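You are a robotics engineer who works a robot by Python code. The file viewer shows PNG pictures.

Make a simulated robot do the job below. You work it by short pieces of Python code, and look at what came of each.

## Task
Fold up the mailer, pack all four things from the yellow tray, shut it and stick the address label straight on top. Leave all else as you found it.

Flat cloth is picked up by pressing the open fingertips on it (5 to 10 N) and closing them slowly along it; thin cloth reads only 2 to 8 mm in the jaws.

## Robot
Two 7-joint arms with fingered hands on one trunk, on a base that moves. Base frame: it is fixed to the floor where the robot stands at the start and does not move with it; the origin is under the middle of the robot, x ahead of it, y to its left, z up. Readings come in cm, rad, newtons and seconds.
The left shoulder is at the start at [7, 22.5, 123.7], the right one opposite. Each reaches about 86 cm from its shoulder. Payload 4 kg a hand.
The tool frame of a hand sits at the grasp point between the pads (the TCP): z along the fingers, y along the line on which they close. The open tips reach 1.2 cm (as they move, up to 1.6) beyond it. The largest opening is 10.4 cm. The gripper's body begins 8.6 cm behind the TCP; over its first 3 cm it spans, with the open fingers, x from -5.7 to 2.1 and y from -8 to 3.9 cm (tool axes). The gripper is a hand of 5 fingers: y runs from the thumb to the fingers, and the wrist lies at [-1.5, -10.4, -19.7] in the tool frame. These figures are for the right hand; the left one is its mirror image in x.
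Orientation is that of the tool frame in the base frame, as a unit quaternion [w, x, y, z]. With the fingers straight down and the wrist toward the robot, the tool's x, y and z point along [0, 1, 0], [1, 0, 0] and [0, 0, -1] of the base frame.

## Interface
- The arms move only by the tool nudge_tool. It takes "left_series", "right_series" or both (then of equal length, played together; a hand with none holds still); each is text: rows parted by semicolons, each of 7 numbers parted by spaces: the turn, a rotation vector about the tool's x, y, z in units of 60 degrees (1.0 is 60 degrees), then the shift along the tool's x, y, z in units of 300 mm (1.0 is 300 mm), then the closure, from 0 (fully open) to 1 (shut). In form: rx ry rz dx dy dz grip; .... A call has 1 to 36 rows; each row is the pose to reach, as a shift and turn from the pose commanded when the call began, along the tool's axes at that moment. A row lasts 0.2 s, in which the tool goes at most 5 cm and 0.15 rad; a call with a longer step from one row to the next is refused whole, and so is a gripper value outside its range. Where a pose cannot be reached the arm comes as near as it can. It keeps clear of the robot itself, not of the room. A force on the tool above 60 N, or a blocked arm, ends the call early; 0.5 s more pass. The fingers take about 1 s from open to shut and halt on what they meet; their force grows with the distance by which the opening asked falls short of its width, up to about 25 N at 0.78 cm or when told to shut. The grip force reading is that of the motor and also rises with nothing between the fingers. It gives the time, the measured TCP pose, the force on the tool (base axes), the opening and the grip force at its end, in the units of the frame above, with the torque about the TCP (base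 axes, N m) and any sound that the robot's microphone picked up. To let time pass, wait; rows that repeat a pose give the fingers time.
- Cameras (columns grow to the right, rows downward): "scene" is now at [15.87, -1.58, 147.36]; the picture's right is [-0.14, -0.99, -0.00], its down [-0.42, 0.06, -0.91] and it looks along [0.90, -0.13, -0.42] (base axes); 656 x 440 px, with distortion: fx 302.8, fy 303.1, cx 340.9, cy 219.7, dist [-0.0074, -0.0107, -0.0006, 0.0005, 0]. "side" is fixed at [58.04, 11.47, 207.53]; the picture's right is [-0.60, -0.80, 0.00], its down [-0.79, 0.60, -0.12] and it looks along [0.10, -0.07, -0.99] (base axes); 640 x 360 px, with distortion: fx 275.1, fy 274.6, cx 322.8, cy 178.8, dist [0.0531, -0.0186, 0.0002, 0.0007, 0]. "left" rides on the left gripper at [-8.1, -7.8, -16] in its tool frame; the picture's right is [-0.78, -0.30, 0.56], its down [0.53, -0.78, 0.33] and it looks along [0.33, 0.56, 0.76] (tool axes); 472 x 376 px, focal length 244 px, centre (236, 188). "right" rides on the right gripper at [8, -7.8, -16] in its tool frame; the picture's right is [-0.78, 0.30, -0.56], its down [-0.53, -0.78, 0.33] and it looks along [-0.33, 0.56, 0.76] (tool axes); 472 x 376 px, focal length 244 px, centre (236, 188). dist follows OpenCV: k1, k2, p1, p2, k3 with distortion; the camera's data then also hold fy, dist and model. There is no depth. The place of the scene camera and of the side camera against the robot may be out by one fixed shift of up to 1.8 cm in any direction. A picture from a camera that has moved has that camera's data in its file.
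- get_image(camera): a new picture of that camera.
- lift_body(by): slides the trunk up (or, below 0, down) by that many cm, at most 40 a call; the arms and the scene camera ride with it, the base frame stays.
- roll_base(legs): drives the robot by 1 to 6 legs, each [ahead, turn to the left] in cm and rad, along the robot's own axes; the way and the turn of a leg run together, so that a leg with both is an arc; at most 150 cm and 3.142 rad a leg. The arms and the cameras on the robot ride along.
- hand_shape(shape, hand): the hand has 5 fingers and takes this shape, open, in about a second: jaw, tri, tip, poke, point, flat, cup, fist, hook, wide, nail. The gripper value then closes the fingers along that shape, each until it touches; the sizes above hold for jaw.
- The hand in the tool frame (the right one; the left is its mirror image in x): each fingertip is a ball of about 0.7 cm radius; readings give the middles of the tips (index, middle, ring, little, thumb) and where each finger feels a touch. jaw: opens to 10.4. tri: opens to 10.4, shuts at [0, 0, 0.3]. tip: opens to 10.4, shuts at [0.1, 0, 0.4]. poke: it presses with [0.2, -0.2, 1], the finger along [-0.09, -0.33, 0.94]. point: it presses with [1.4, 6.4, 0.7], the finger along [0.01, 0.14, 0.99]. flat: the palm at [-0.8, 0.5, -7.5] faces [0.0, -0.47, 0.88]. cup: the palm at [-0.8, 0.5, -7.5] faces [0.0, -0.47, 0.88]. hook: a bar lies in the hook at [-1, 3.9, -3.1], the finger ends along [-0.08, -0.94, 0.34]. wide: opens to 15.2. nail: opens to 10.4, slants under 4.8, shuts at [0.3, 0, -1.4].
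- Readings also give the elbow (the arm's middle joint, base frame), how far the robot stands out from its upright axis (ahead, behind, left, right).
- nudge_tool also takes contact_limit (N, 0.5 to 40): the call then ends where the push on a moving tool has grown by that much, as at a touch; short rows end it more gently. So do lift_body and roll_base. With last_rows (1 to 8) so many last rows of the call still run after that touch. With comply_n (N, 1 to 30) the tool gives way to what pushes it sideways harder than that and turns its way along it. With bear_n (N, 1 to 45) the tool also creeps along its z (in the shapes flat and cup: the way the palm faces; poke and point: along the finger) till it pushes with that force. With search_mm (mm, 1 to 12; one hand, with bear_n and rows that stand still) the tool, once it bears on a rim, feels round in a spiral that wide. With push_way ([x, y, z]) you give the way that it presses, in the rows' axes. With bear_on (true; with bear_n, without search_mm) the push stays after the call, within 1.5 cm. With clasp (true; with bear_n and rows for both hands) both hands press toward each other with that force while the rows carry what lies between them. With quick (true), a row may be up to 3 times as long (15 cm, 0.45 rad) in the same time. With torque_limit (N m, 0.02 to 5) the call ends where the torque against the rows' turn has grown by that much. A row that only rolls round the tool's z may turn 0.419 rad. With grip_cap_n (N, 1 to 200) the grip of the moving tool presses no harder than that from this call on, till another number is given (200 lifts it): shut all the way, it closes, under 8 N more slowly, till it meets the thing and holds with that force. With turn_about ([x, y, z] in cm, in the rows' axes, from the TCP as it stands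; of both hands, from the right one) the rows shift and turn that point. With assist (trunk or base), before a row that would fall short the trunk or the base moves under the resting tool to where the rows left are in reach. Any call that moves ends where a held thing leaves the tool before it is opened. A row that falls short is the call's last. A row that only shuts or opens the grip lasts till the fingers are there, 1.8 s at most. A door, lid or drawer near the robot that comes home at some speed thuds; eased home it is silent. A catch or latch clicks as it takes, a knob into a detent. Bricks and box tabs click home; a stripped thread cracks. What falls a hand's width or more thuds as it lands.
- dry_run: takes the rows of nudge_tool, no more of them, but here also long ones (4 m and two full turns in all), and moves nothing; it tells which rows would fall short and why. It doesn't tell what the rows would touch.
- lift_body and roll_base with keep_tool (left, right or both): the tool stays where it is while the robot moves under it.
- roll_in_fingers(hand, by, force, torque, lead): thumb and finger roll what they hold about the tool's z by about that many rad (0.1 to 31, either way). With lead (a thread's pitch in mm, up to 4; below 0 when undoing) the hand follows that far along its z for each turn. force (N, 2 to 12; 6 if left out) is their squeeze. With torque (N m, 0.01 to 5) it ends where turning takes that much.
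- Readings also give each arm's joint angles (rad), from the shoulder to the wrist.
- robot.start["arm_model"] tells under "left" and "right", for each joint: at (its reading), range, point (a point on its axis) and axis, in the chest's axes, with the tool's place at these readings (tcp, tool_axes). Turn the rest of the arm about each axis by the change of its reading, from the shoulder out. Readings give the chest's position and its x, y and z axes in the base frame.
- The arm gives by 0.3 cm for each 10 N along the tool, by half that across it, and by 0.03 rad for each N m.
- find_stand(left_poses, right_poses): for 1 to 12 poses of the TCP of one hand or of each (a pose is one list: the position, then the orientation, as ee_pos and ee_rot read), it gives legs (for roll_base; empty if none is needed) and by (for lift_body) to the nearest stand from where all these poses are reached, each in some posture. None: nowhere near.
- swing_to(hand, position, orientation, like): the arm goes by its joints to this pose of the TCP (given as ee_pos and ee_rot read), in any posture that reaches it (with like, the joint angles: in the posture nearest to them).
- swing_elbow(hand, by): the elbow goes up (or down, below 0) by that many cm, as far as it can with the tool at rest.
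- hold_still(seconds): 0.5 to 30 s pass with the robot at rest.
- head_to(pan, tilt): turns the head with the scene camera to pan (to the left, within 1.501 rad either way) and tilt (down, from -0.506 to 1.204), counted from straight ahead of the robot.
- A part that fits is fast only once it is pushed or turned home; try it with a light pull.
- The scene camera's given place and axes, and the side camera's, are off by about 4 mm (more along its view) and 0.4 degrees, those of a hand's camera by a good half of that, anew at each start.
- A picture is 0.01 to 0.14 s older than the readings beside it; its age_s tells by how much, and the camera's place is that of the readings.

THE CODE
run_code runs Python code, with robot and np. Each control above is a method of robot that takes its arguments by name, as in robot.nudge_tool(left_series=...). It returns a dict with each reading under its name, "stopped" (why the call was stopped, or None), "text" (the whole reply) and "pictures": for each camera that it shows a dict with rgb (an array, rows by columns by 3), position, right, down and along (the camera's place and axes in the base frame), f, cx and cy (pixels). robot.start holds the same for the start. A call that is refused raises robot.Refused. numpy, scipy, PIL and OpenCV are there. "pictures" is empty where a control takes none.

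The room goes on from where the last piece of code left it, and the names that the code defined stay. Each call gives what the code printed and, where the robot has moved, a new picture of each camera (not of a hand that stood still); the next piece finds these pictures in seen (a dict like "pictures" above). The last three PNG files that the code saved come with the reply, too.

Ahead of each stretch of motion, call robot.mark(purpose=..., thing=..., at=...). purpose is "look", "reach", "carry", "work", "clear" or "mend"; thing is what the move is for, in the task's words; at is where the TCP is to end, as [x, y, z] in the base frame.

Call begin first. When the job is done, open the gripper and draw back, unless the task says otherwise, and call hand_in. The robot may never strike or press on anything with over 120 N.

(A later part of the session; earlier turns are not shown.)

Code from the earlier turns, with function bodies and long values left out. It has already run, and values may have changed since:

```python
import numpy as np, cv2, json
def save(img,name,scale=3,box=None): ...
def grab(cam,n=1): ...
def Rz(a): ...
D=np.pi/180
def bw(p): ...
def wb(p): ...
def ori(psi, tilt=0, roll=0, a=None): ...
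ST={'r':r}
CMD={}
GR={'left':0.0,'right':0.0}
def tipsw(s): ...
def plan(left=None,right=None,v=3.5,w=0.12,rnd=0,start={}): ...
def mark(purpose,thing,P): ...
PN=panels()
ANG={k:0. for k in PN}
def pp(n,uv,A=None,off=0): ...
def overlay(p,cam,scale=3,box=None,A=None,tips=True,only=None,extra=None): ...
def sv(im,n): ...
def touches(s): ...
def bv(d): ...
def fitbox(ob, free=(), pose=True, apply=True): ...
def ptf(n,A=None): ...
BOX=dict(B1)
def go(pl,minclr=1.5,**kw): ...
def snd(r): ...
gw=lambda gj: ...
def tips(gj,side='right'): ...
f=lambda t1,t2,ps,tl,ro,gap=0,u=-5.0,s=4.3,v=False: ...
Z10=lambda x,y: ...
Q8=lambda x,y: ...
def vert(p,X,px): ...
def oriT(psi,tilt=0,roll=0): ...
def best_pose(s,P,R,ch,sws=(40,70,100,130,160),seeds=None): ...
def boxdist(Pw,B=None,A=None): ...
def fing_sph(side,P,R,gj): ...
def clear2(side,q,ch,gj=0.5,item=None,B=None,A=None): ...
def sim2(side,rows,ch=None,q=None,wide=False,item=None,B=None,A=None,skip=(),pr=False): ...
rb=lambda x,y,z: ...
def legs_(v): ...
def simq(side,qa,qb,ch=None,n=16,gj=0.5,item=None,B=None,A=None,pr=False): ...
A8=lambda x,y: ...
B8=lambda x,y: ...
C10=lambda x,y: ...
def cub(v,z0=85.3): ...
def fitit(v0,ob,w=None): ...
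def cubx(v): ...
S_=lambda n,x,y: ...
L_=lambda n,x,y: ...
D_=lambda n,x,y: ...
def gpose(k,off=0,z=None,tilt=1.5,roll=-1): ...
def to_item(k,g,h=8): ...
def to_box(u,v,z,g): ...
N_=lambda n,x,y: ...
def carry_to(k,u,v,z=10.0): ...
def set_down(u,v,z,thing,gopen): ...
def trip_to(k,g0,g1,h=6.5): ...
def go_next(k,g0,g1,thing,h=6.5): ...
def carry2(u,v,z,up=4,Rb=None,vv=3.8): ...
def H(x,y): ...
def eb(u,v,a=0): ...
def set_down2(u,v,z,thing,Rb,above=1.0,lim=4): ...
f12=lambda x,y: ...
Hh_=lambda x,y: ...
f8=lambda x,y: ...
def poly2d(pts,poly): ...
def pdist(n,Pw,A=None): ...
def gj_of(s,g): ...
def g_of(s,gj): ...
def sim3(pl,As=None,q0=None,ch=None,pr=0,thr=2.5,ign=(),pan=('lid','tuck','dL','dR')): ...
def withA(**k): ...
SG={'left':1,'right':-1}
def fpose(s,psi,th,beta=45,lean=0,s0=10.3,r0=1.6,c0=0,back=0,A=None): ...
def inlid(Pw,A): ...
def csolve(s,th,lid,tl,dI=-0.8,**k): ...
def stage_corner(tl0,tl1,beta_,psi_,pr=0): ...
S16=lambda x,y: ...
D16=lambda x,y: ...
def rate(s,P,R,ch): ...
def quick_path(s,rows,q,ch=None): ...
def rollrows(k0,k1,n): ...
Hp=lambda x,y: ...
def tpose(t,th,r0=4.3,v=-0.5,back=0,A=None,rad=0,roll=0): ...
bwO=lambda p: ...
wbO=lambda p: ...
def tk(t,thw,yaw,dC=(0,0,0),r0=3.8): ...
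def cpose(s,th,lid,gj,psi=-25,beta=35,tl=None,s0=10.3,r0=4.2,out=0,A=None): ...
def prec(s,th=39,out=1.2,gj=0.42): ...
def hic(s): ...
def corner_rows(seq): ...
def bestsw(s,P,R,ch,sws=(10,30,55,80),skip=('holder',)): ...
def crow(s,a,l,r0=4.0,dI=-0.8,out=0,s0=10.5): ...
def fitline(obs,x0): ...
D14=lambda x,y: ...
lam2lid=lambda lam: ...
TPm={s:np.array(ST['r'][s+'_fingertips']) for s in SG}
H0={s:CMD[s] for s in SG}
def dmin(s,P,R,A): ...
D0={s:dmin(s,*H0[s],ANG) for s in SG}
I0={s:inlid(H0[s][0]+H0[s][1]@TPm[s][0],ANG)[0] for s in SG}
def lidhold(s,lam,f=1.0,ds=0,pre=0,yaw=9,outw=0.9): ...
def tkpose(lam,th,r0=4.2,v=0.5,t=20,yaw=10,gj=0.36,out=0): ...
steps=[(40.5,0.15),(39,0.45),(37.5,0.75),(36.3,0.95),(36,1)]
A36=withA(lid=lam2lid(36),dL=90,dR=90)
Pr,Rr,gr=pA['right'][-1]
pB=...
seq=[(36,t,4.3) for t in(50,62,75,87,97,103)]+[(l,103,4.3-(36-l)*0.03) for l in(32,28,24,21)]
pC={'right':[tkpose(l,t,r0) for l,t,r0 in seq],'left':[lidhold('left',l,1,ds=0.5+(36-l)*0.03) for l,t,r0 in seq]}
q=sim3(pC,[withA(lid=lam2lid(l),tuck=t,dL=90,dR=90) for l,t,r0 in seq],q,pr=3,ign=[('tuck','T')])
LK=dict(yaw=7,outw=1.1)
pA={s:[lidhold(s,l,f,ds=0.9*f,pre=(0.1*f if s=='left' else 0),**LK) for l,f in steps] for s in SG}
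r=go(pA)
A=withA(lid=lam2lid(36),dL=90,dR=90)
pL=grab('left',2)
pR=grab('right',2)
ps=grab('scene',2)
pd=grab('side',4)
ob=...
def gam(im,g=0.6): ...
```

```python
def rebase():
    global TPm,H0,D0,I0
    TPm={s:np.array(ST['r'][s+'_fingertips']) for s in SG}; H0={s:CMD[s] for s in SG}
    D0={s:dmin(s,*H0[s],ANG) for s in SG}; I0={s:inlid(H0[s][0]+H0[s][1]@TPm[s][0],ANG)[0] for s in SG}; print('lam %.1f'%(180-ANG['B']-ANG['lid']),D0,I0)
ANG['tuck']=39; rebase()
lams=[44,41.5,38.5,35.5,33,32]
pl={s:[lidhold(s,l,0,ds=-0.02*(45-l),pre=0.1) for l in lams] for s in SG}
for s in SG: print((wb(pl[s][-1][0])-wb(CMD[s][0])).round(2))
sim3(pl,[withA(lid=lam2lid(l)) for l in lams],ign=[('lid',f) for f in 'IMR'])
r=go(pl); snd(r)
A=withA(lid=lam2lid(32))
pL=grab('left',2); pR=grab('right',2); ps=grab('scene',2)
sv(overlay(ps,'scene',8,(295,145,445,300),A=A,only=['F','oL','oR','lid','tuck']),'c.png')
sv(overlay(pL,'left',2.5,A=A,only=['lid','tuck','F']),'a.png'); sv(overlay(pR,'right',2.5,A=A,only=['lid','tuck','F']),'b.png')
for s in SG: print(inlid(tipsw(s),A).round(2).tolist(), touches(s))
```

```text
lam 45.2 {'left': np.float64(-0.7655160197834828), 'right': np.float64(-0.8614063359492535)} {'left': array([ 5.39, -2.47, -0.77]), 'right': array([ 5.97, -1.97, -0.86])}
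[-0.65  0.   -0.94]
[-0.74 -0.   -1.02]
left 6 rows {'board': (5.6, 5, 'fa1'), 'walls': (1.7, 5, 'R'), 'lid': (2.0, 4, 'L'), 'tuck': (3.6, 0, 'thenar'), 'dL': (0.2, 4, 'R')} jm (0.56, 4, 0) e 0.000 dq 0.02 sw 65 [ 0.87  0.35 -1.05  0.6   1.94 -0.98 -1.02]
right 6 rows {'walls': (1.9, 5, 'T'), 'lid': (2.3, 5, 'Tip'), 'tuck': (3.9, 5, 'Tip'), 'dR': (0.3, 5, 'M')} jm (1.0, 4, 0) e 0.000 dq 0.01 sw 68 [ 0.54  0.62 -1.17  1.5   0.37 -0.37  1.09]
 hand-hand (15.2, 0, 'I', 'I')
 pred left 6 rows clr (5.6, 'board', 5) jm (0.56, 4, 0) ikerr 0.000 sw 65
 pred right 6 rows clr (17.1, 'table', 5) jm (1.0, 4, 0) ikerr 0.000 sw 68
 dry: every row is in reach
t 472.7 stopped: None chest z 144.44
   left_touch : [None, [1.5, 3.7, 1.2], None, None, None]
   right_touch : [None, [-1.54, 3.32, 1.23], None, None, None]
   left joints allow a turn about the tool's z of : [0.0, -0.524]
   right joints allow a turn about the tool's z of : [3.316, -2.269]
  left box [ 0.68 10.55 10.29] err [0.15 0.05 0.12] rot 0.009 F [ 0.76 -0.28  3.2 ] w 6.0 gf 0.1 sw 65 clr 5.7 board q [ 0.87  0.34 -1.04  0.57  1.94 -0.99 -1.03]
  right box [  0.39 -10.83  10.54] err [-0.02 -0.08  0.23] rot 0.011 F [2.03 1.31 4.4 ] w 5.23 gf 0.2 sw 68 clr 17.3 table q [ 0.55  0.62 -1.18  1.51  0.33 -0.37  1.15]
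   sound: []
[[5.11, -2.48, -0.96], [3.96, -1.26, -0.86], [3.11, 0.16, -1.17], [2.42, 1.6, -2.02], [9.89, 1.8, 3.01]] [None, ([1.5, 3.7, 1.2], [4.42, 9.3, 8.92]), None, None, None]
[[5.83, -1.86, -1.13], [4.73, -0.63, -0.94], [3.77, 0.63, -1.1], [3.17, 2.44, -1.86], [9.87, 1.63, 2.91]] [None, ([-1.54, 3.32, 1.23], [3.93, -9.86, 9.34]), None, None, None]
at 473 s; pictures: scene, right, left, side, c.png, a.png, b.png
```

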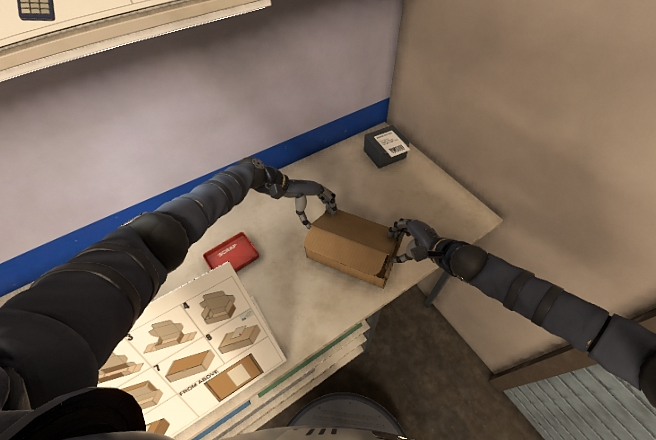

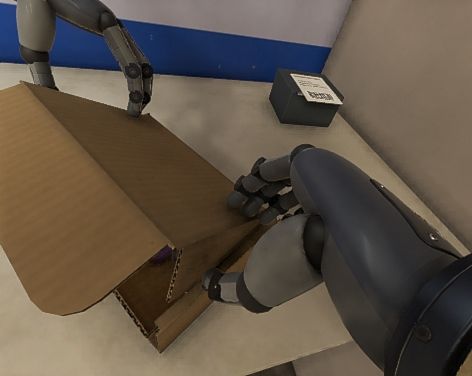

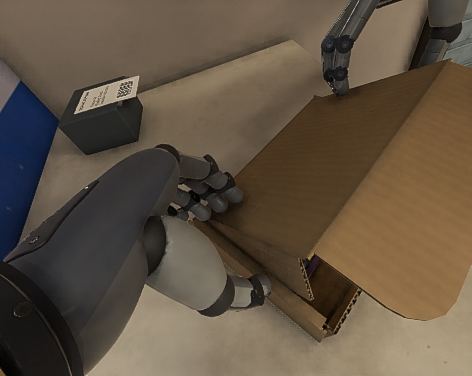

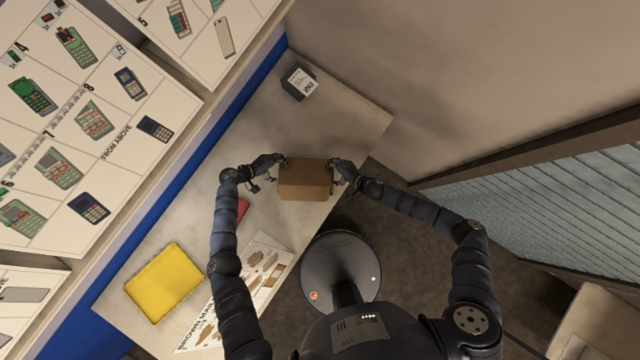

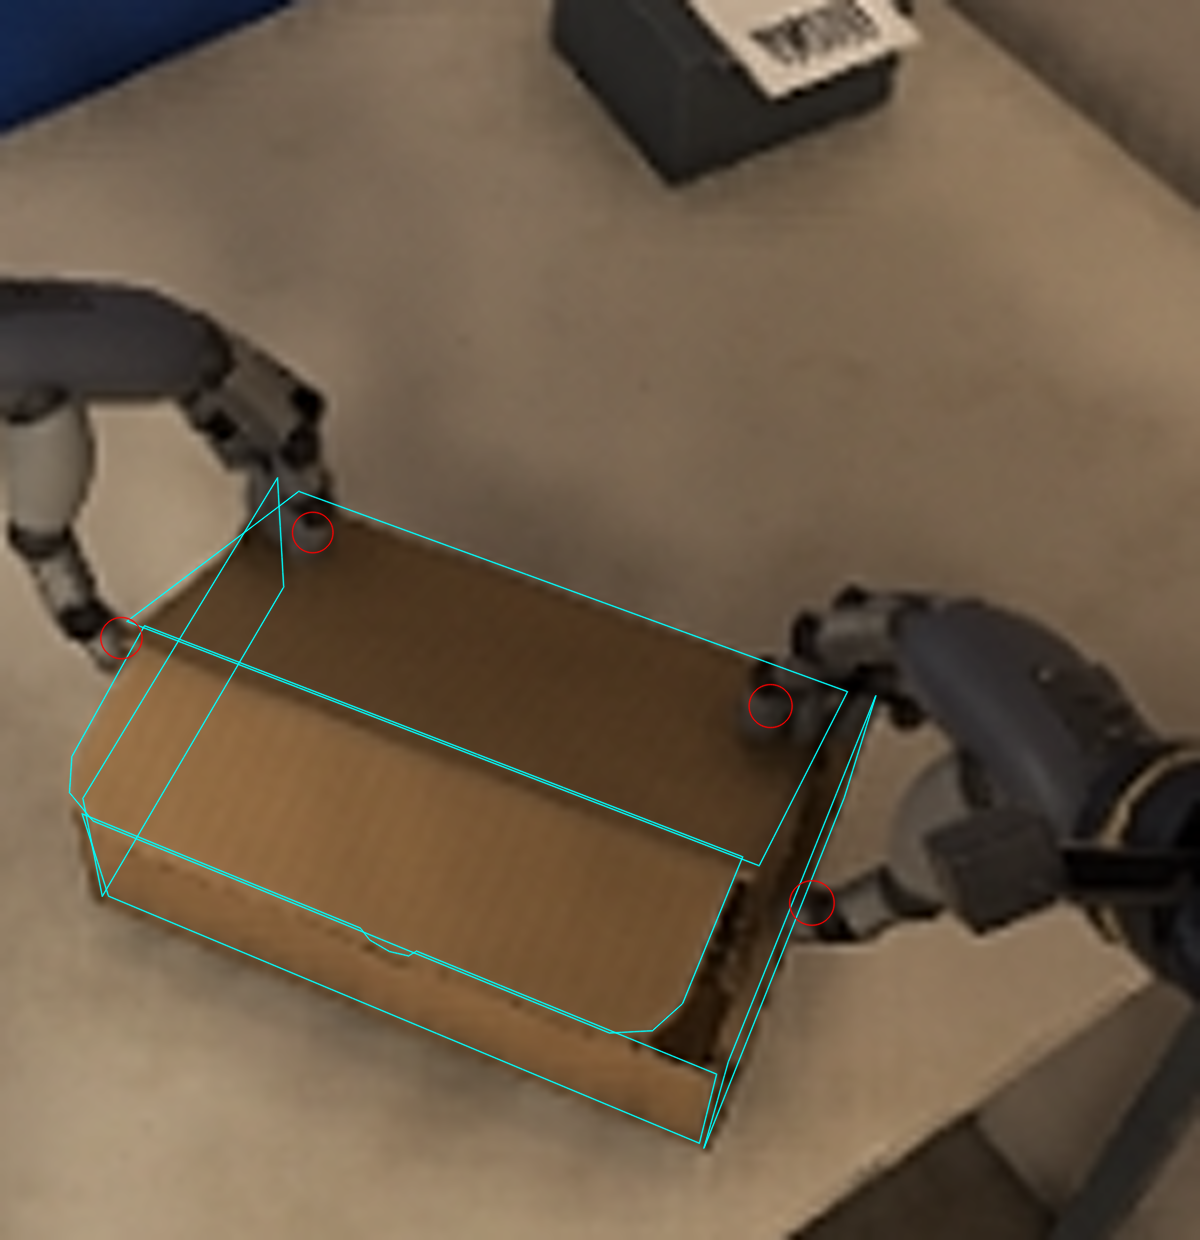

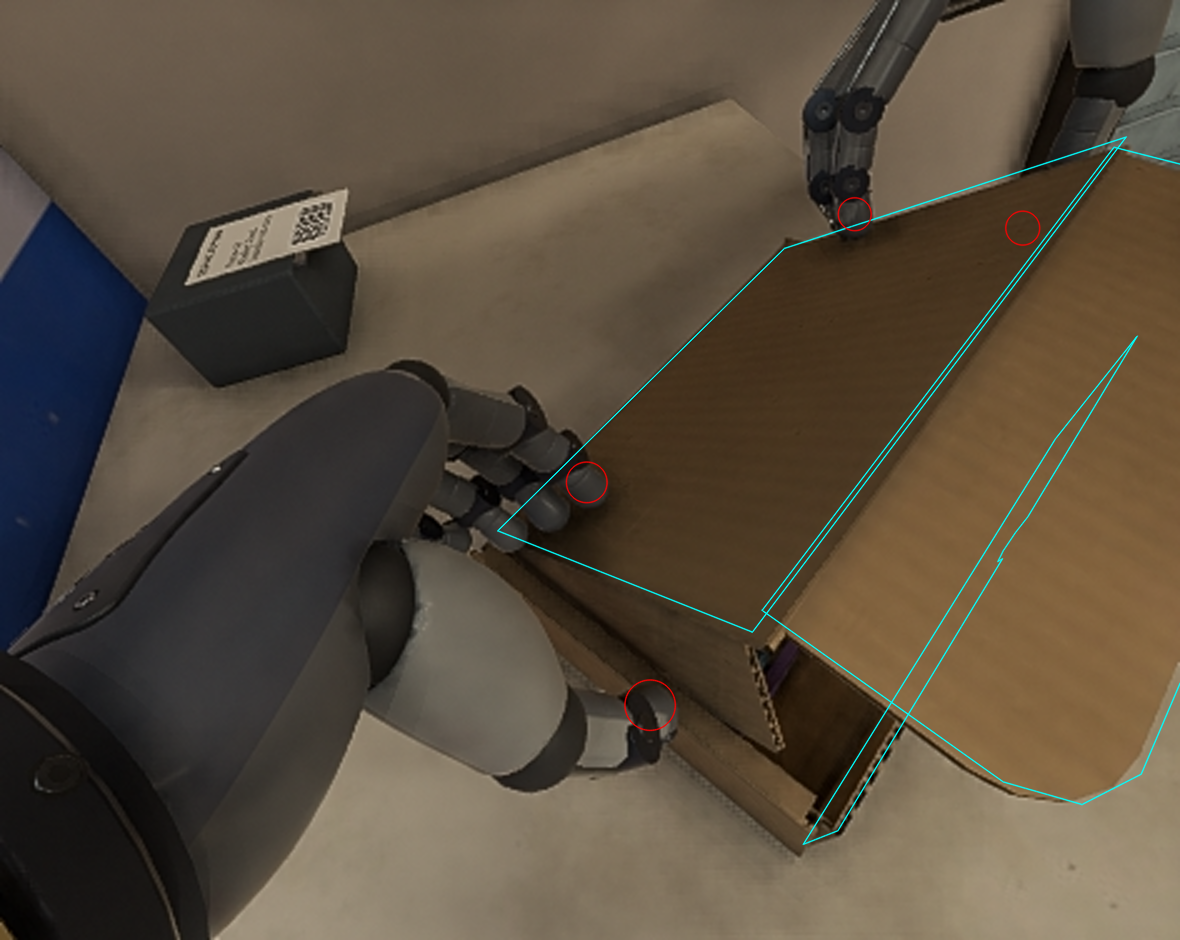

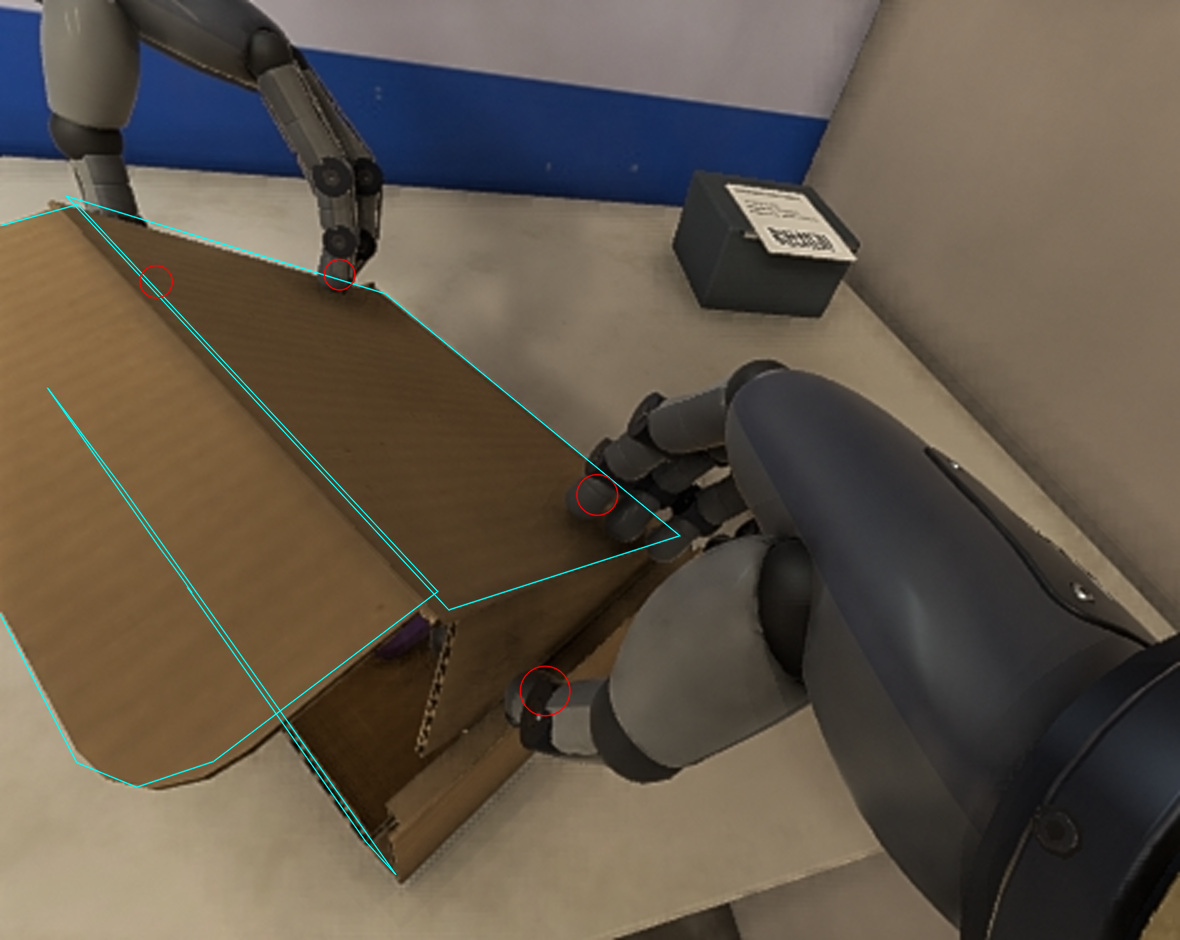

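```python
PN['tuck']=('lid',(28.6,0),(0,-1,0),[(28.6,-10),(33.3,-10),(34.4,-9.5),(34.9,-8.4),(34.9,8.4),(34.4,9.5),(33.3,10),(28.6,10)])
PN['lid']=('B',(14.25,0),(0,-1,0),[(14.25,-10.55),(28.7,-10.55),(28.7,10.55),(14.25,10.55)])
ANG.update(B=90.6,lid=lam2lid(32),tuck=40)
def tkpose(lam,th,r0=4.2,v=2.0,t=24,yaw=6,gj=0.38,out=0):
    A=withA(lid=lam2lid(lam),tuck=th); R=ori(yaw,t,0); X=bw(pp('tuck',[28.6+r0,v],A,-0.9-out)[0])
    return X-R@tips(gj,'right')[4],R,gw(gj)
Pr,Rr=CMD['right']; gr=GR['right']
pB=plan(right=[(Pr+bv([0.3,-0.6,1.5]),Rr,gr),(Pr+bv([-0.5,-1.8,5.5]),Rr,gr),(Pr+bv([-3,0.5,9]),None,gw(0.4)),tkpose(34,40,out=3.2,v=-2),tkpose(34,40,out=0.9)],v=2.5,w=0.11,rnd=1.2)
q=sim3(pB,withA(lid=lam2lid(34)),pr=2)
seq=[(33,t,4.3) for t in(50,62,75,87,97,105)]+[(l,105,4.3-(33-l)*0.04) for l in(29,25,21)]
pC={'right':[tkpose(l,t,r0) for l,t,r0 in seq]}
q=sim3(pC,[withA(lid=lam2lid(l),tuck=t) for l,t,r0 in seq],q,pr=0,ign=[('tuck','T')])
```

```text
r 0 [  0.6 -11.1  11.3] [ 0.57  0.65 -1.2   1.53  0.36 -0.37  1.14] sw 70 {'lid': (0.6, 'M'), 'dR': (0.8, 'M')}
   r 2 [ -0.  -12.3  15.3] [ 0.6   0.74 -1.19  1.69  0.39 -0.46  1.15] sw 72 {}
   r 4 [ -2.3 -10.5  18.9] [ 0.59  0.73 -1.15  1.83  0.36 -0.6   1.2 ] sw 68 {}
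   r 6 [-3.3 -8.1 19.6] [ 0.51  0.58 -1.1   1.9   0.06 -0.92  1.3 ] sw 56 {}
   r 8 [-4.2 -5.7 19.9] [ 0.49  0.4  -1.13  1.88 -0.2  -1.2   1.35] sw 45 {}
   r 10 [-5.  -3.3 20.2] [ 0.49  0.22 -1.19  1.78 -0.42 -1.45  1.37] sw 38 {}
   r 12 [-5.5 -0.2 19.7] [ 0.51  0.05 -1.24  1.59 -0.55 -1.56  1.41] sw 35 {}
   r 14 [-5.4  2.4 18.2] [ 0.53 -0.03 -1.25  1.45 -0.56 -1.51  1.45] sw 34 {'tuck': (1.0, 'T')}
right 15 rows {'walls': (2.9, 0, 'T'), 'lid': (0.6, 0, 'M'), 'tuck': (1.0, 14, 'T'), 'dR': (0.8, 0, 'M')} jm (0.37, 2, 14) e 0.001 dq 0.16 sw 34 [ 0.53 -0.03 -1.25  1.45 -0.56 -1.51  1.45]
 hand-hand (6.1, 14, 'fa2', 'cam')
right 9 rows {'walls': (0.7, 8, 'T'), 'lid': (0.8, 8, 'I'), 'tuck': (1.3, 8, 'Tip')} jm (0.33, 2, 8) e 0.000 dq 0.05 sw 36 [ 0.51 -0.07 -1.29  1.16 -0.61 -1.31  1.63]
 hand-hand (4.5, 8, 'I', 'I')
at 473 s; pictures: none, as the robot has not moved
```

```python
mark('reach','tuck flap of the mailer lid',tkpose(34,40)[0])
r=go(pB); snd(r)
A=withA(lid=lam2lid(34))
pL=grab('left',2); pR=grab('right',2); ps=grab('scene',2); pd=grab('side',2)
sv(overlay(ps,'scene',8,(295,145,445,300),A=A,only=['F','oL','oR','lid','tuck']),'c.png')
sv(overlay(pL,'left',2.5,A=A,only=['lid','tuck','F','dL']),'a.png'); sv(overlay(pR,'right',2.5,A=A,only=['lid','tuck','F']),'b.png')
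for s in SG: print(inlid(tipsw(s),A).round(2).tolist(), touches(s))
```

```text
pred right 15 rows clr (6.5, 'board', 14) jm (0.37, 2, 14) ikerr 0.001 sw 34
 dry: every row is in reach
t 476.3 stopped: None chest z 144.39
   left_touch : [None, [1.47, 3.74, 1.22], None, None, None]
   right joints allow a turn about the tool's z of : [0.349, -3.491]
  left box [ 0.72 10.54 10.32] err [0.18 0.04 0.15] rot 0.006 F [ 1.45 -0.48  4.1 ] w 5.99 gf 0.0 sw 65 clr 5.7 board q [ 0.87  0.34 -1.04  0.57  1.94 -0.99 -1.03]
  right box [-5.44  2.47 18.4 ] err [-0.06  0.09  0.22] rot 0.015 F [0.02 0.28 0.5 ] w 6.38 gf 0.0 sw 36 clr 6.6 board q [ 0.55 -0.03 -1.27  1.46 -0.53 -1.54  1.46]
   sound: []
[[5.12, -2.48, -0.82], [4.04, -1.23, -0.79], [3.14, 0.16, -1.1], [2.49, 1.6, -1.97], [9.78, 1.78, 3.31]] [None, ([1.47, 3.74, 1.22], [4.47, 9.25, 8.94]), None, None, None]
[[14.64, -7.11, -5.36], [14.48, -8.81, -5.46], [14.68, -10.38, -5.81], [15.4, -9.09, -6.69], [18.86, -8.44, 1.18]] None
at 476 s; pictures: scene, right, side, c.png, a.png, b.png
```

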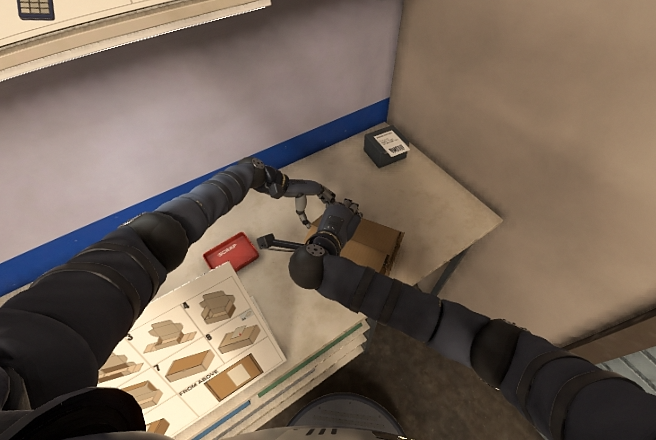

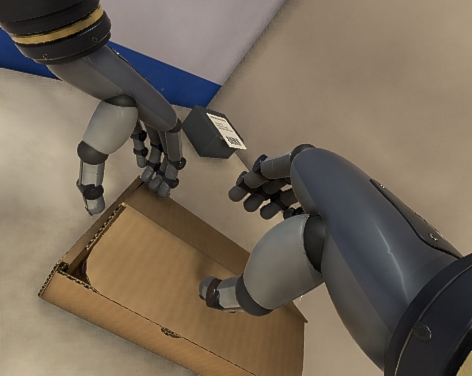

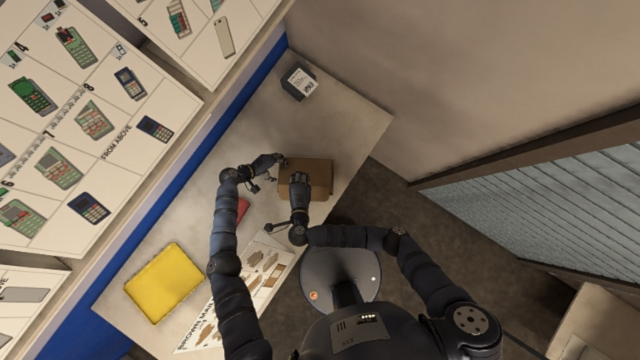

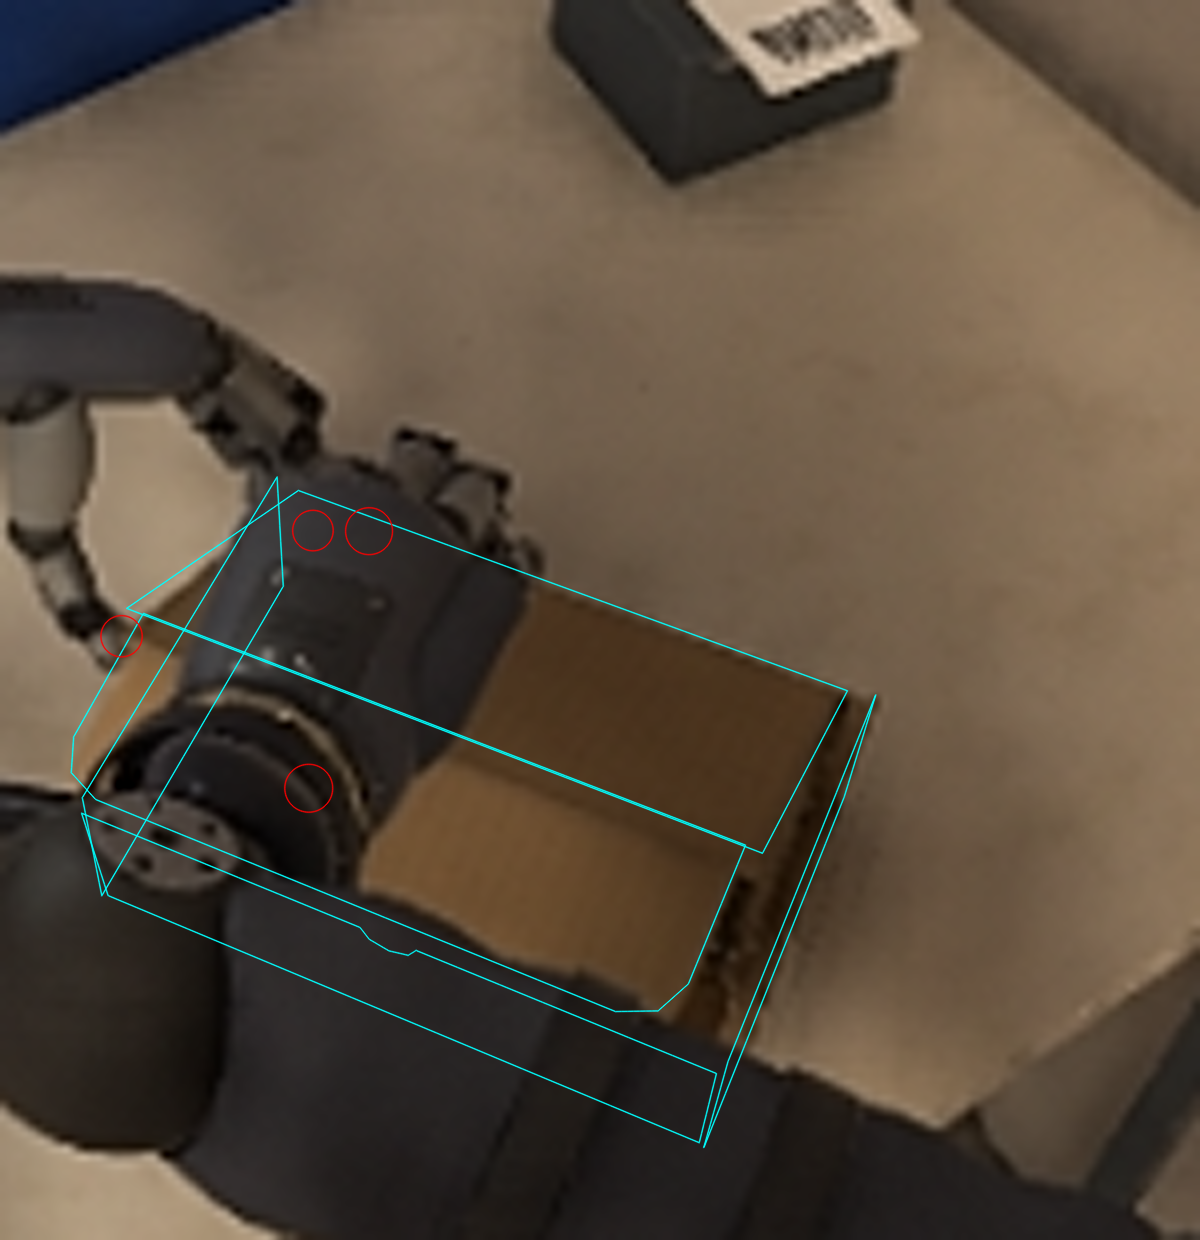

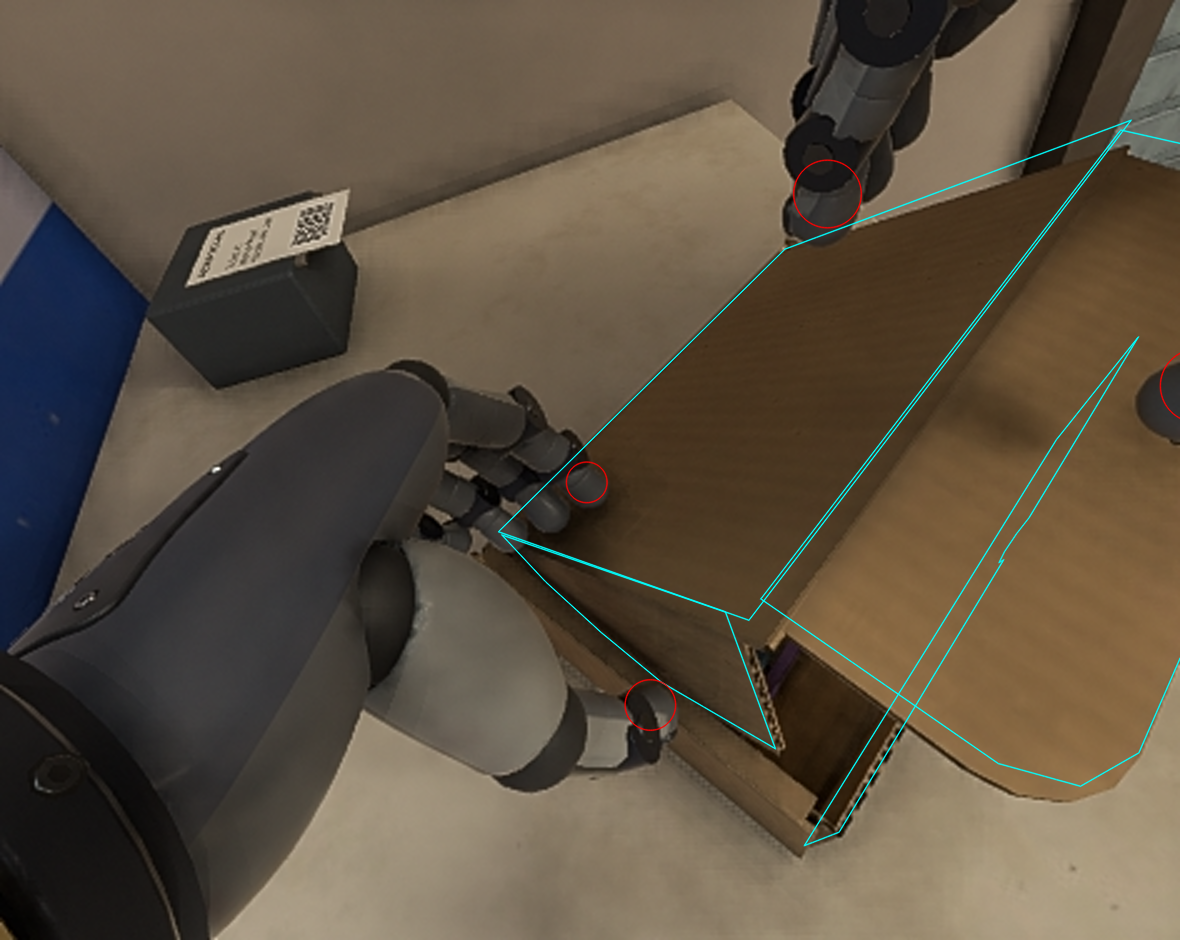

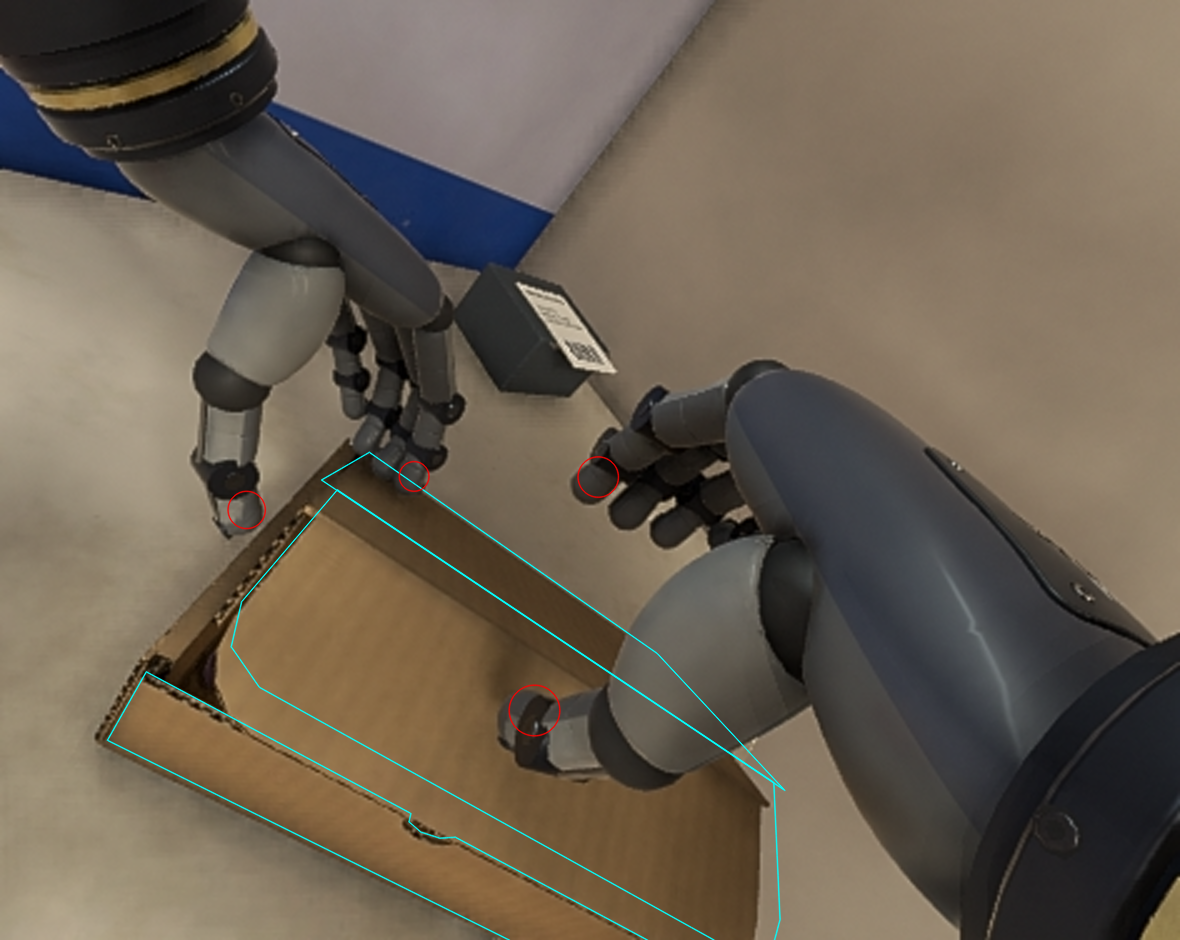

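```python
PS={c:grab(c,4) for c in ['scene','side','left','right']}
A=withA(lid=lam2lid(30.5),tuck=40)
sv(overlay(PS['scene'],'scene',6,(270,130,430,290),A=A,only=['lid','tuck','F','B']),'a.png')
sv(overlay(PS['left'],'left',2.5,None,A=A,only=['lid','tuck','F','B']),'b.png')
sv(overlay(PS['right'],'right',2.5,None,A=A,only=['lid','tuck','F','B']),'c.png')
```

```text
at 476 s; pictures: a.png, b.png, c.png
```

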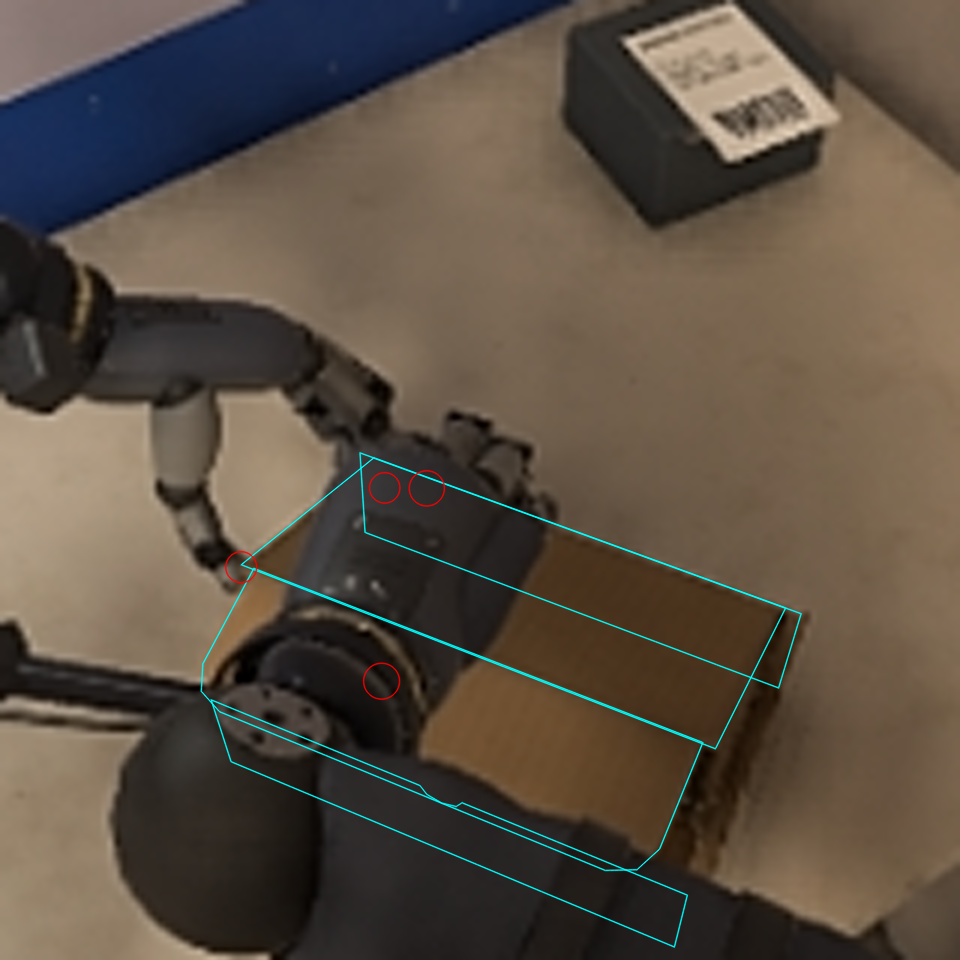

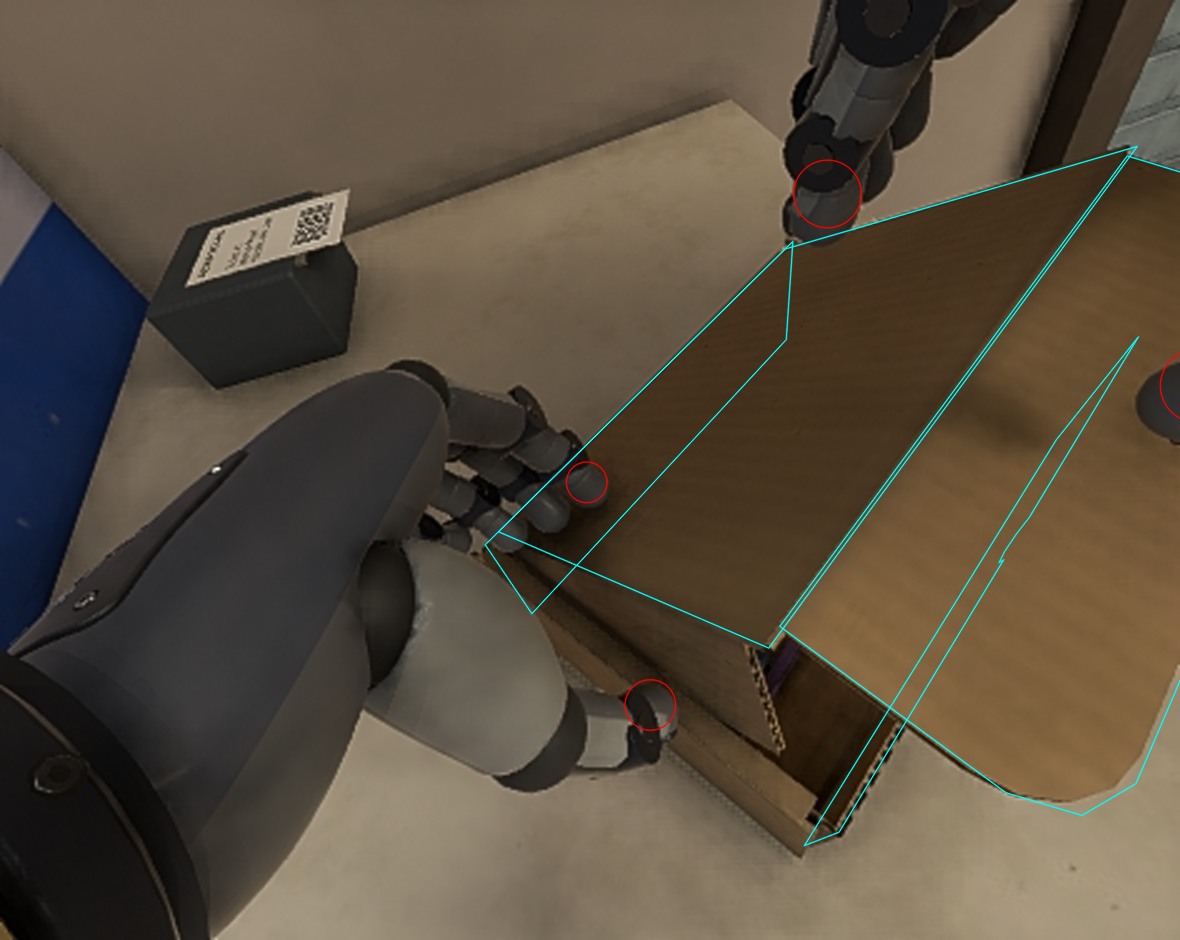

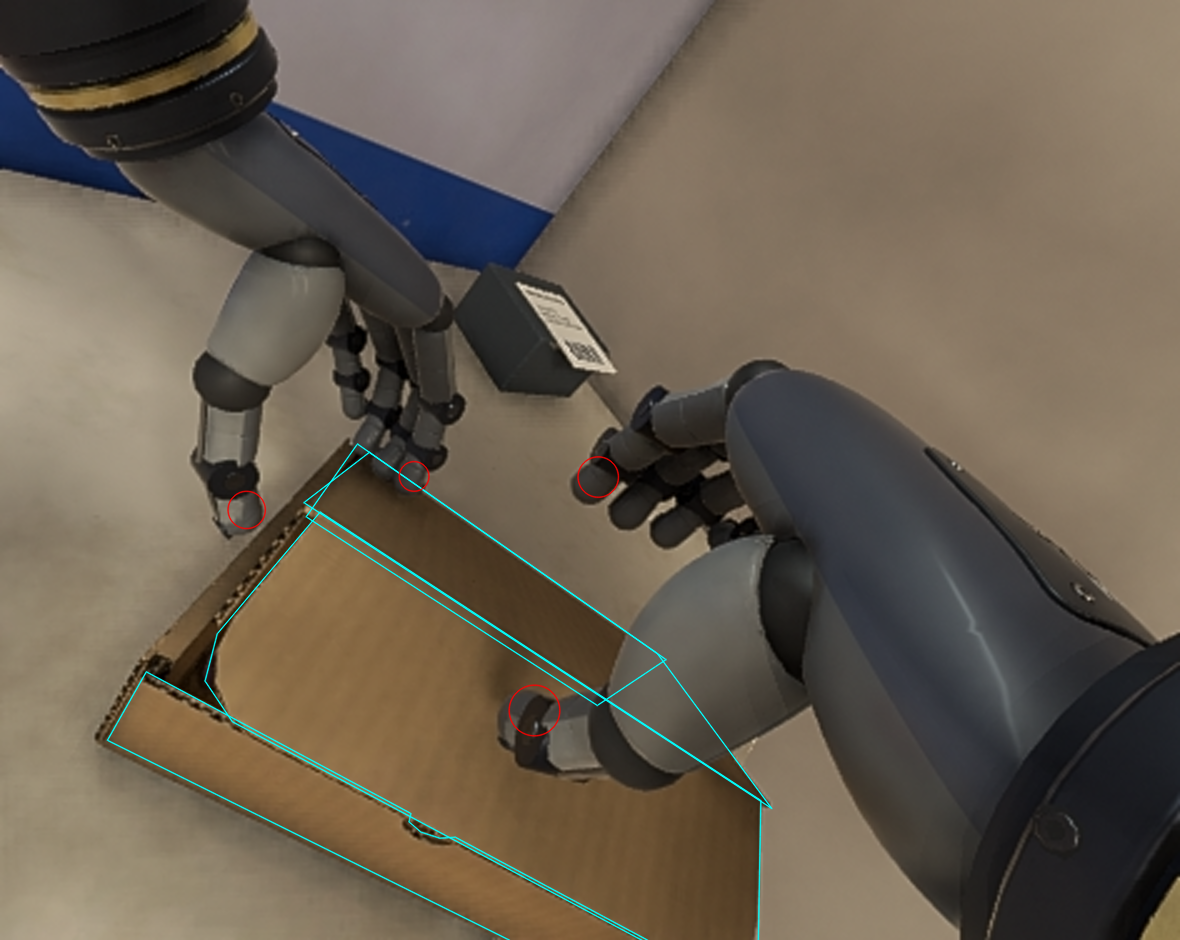

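```python
ANG['lid']=lam2lid(30.5)
for th in [40,50,60,70,80,90,100,105,110]:
    P,R,g=tkpose(30.5,th)
    A=withA(tuck=th)
    T=P+tips(0.38,'right')@R.T
    print(th,wb(P).round(1),'thumb',wb(T[4]).round(1),'idx in lid',inlid(T[:3],A).round(1).tolist(),'tip',pp('tuck',[34.9,0],A)[0].round(2))
print('F top',pp('F',[-14.2,5],ANG))
print(wb(tipsw('right')).round(2)); print(wb(tipsw('left')).round(2)); print(inlid(tipsw('left'),ANG).round(2))
print(ST['r']['left_contact_force'],ST['r']['right_contact_force'],touches('left'))
```

```text
40 [-5.8  2.4 16.3] thumb [-9.3  2.  14.4] idx in lid [[13.5, -7.2, -4.4], [13.3, -8.9, -4.4], [13.5, -10.5, -4.8]] tip [-11.25   0.    13.19]
50 [-5.7  2.4 15.5] thumb [-9.3  2.  13.7] idx in lid [[13.1, -7.2, -3.7], [12.9, -8.9, -3.8], [13.0, -10.5, -4.2]] tip [-10.97   0.    12.13]
60 [-5.6  2.4 14.8] thumb [-9.1  2.  12.9] idx in lid [[12.6, -7.2, -3.2], [12.4, -8.9, -3.2], [12.5, -10.5, -3.6]] tip [-10.52   0.    11.13]
70 [-5.3  2.4 14.1] thumb [-8.8  2.  12.3] idx in lid [[12.0, -7.2, -2.7], [11.8, -8.9, -2.8], [11.9, -10.5, -3.2]] tip [-9.9   0.   10.23]
80 [-4.9  2.4 13.5] thumb [-8.4  2.  11.6] idx in lid [[11.4, -7.2, -2.4], [11.2, -8.9, -2.4], [11.3, -10.5, -2.8]] tip [-9.13  0.    9.44]
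90 [-4.4  2.4 12.9] thumb [-7.9  2.  11.1] idx in lid [[10.6, -7.2, -2.2], [10.4, -8.9, -2.2], [10.6, -10.5, -2.6]] tip [-8.23  0.    8.8 ]
100 [-3.8  2.4 12.5] thumb [-7.3  2.  10.6] idx in lid [[9.9, -7.2, -2.1], [9.7, -8.9, -2.1], [9.8, -10.5, -2.5]] tip [-7.24  0.    8.33]
105 [-3.5  2.4 12.3] thumb [-7.   2.  10.4] idx in lid [[9.5, -7.2, -2.1], [9.3, -8.9, -2.1], [9.4, -10.5, -2.5]] tip [-6.72  0.    8.16]
110 [-3.1  2.4 12.1] thumb [-6.7  2.  10.3] idx in lid [[9.2, -7.2, -2.1], [8.9, -8.9, -2.2], [9.1, -10.5, -2.6]] tip [-6.18  0.    8.04]
F top [[-7.96  5.    6.88]]
[[-1.81  3.44 19.58]
 [-1.62  1.74 19.57]
 [-1.59  0.17 19.98]
 [-1.7  -1.46 21.11]
 [-8.97  2.11 16.52]]
[[ 3.54  8.07 10.5 ]
 [ 4.42  9.32  9.86]
 [ 5.34 10.71  9.61]
 [ 6.37 12.15  9.98]
 [-2.63 12.33  9.67]]
[[ 5.06 -2.48 -1.13]
 [ 3.99 -1.23 -1.03]
 [ 3.06  0.16 -1.29]
 [ 2.36  1.6  -2.12]
 [ 9.96  1.78  2.71]]
[0.8, -1.3, 4.1] [0.2, 0.2, 0.5] [None, ([1.47, 3.74, 1.22], [4.47, 9.25, 8.94]), None, None, None]
at 476 s; pictures: none, as the robot has not moved
```

```python
lam=30.5
wp=[tkpose(lam,th) for th in (42,50,58,66,76)]
pl=plan(right=wp,v=1.3,w=0.08)
n=len(pl['right'])
sim3(pl,[withA(tuck=max(40,t)) for t in np.linspace(20,76,n)],ign=(('tuck','thumb'),))
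mark('work','tuck flap of the mailer',wp[-1][0])
r=go(pl,1.0)
print(touches('right'),touches('left'))
PS={c:grab(c,3) for c in ['scene','left','right']}
A=withA(tuck=76)
sv(overlay(PS['scene'],'scene',6,(270,130,430,290),A=A,only=['lid','tuck','F','B']),'a.png')
sv(overlay(PS['left'],'left',2.5,None,A=A,only=['lid','tuck','F','B']),'b.png')
sv(overlay(PS['right'],'right',2.5,None,A=A,only=['lid','tuck','F','B']),'c.png')
```

```text
right 4 rows {'board': (5.9, 2, 'cam'), 'walls': (4.2, 3, 'T'), 'lid': (1.7, 3, 'I'), 'tuck': (-0.3, 1, 'T')} jm (0.36, 2, 3) e 0.001 dq 0.04 sw 37 [ 0.53 -0.04 -1.31  1.31 -0.57 -1.43  1.56]
 hand-hand (6.4, 3, 'Ip', 'I')
 pred right 4 rows clr (5.9, 'board', 2) jm (0.36, 2, 3) ikerr 0.001 sw 37
 dry: every row is in reach
t 477.6 stopped: None chest z 144.44
   left_touch : [None, [1.59, 3.45, 1.04], None, None, None]
   right_touch : [None, None, None, None, [-0.41, -4.31, 1.03]]
   right joints allow a turn about the tool's z of : [0.349, -1.92]
  left box [ 0.66 10.55 10.15] err [ 0.13  0.06 -0.02] rot 0.006 F [ 0.19 -0.23  0.4 ] w 5.96 gf 0.1 sw 65 clr 5.6 board q [ 0.87  0.34 -1.04  0.56  1.94 -0.99 -1.03]
  right box [-5.27  2.35 13.91] err [-0.21 -0.03  0.19] rot 0.018 F [-1.1   0.38  1.9 ] w 6.52 gf 0.0 sw 41 clr 6.1 board q [ 0.58 -0.03 -1.37  1.32 -0.49 -1.47  1.6 ]
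[None, None, None, None, ([-0.41, -4.31, 1.03], [-8.78, 1.58, 11.28])] [None, ([1.59, 3.45, 1.04], [4.25, 9.57, 8.86]), None, None, None]
at 478 s; pictures: scene, right, side, a.png, b.png, c.png
```

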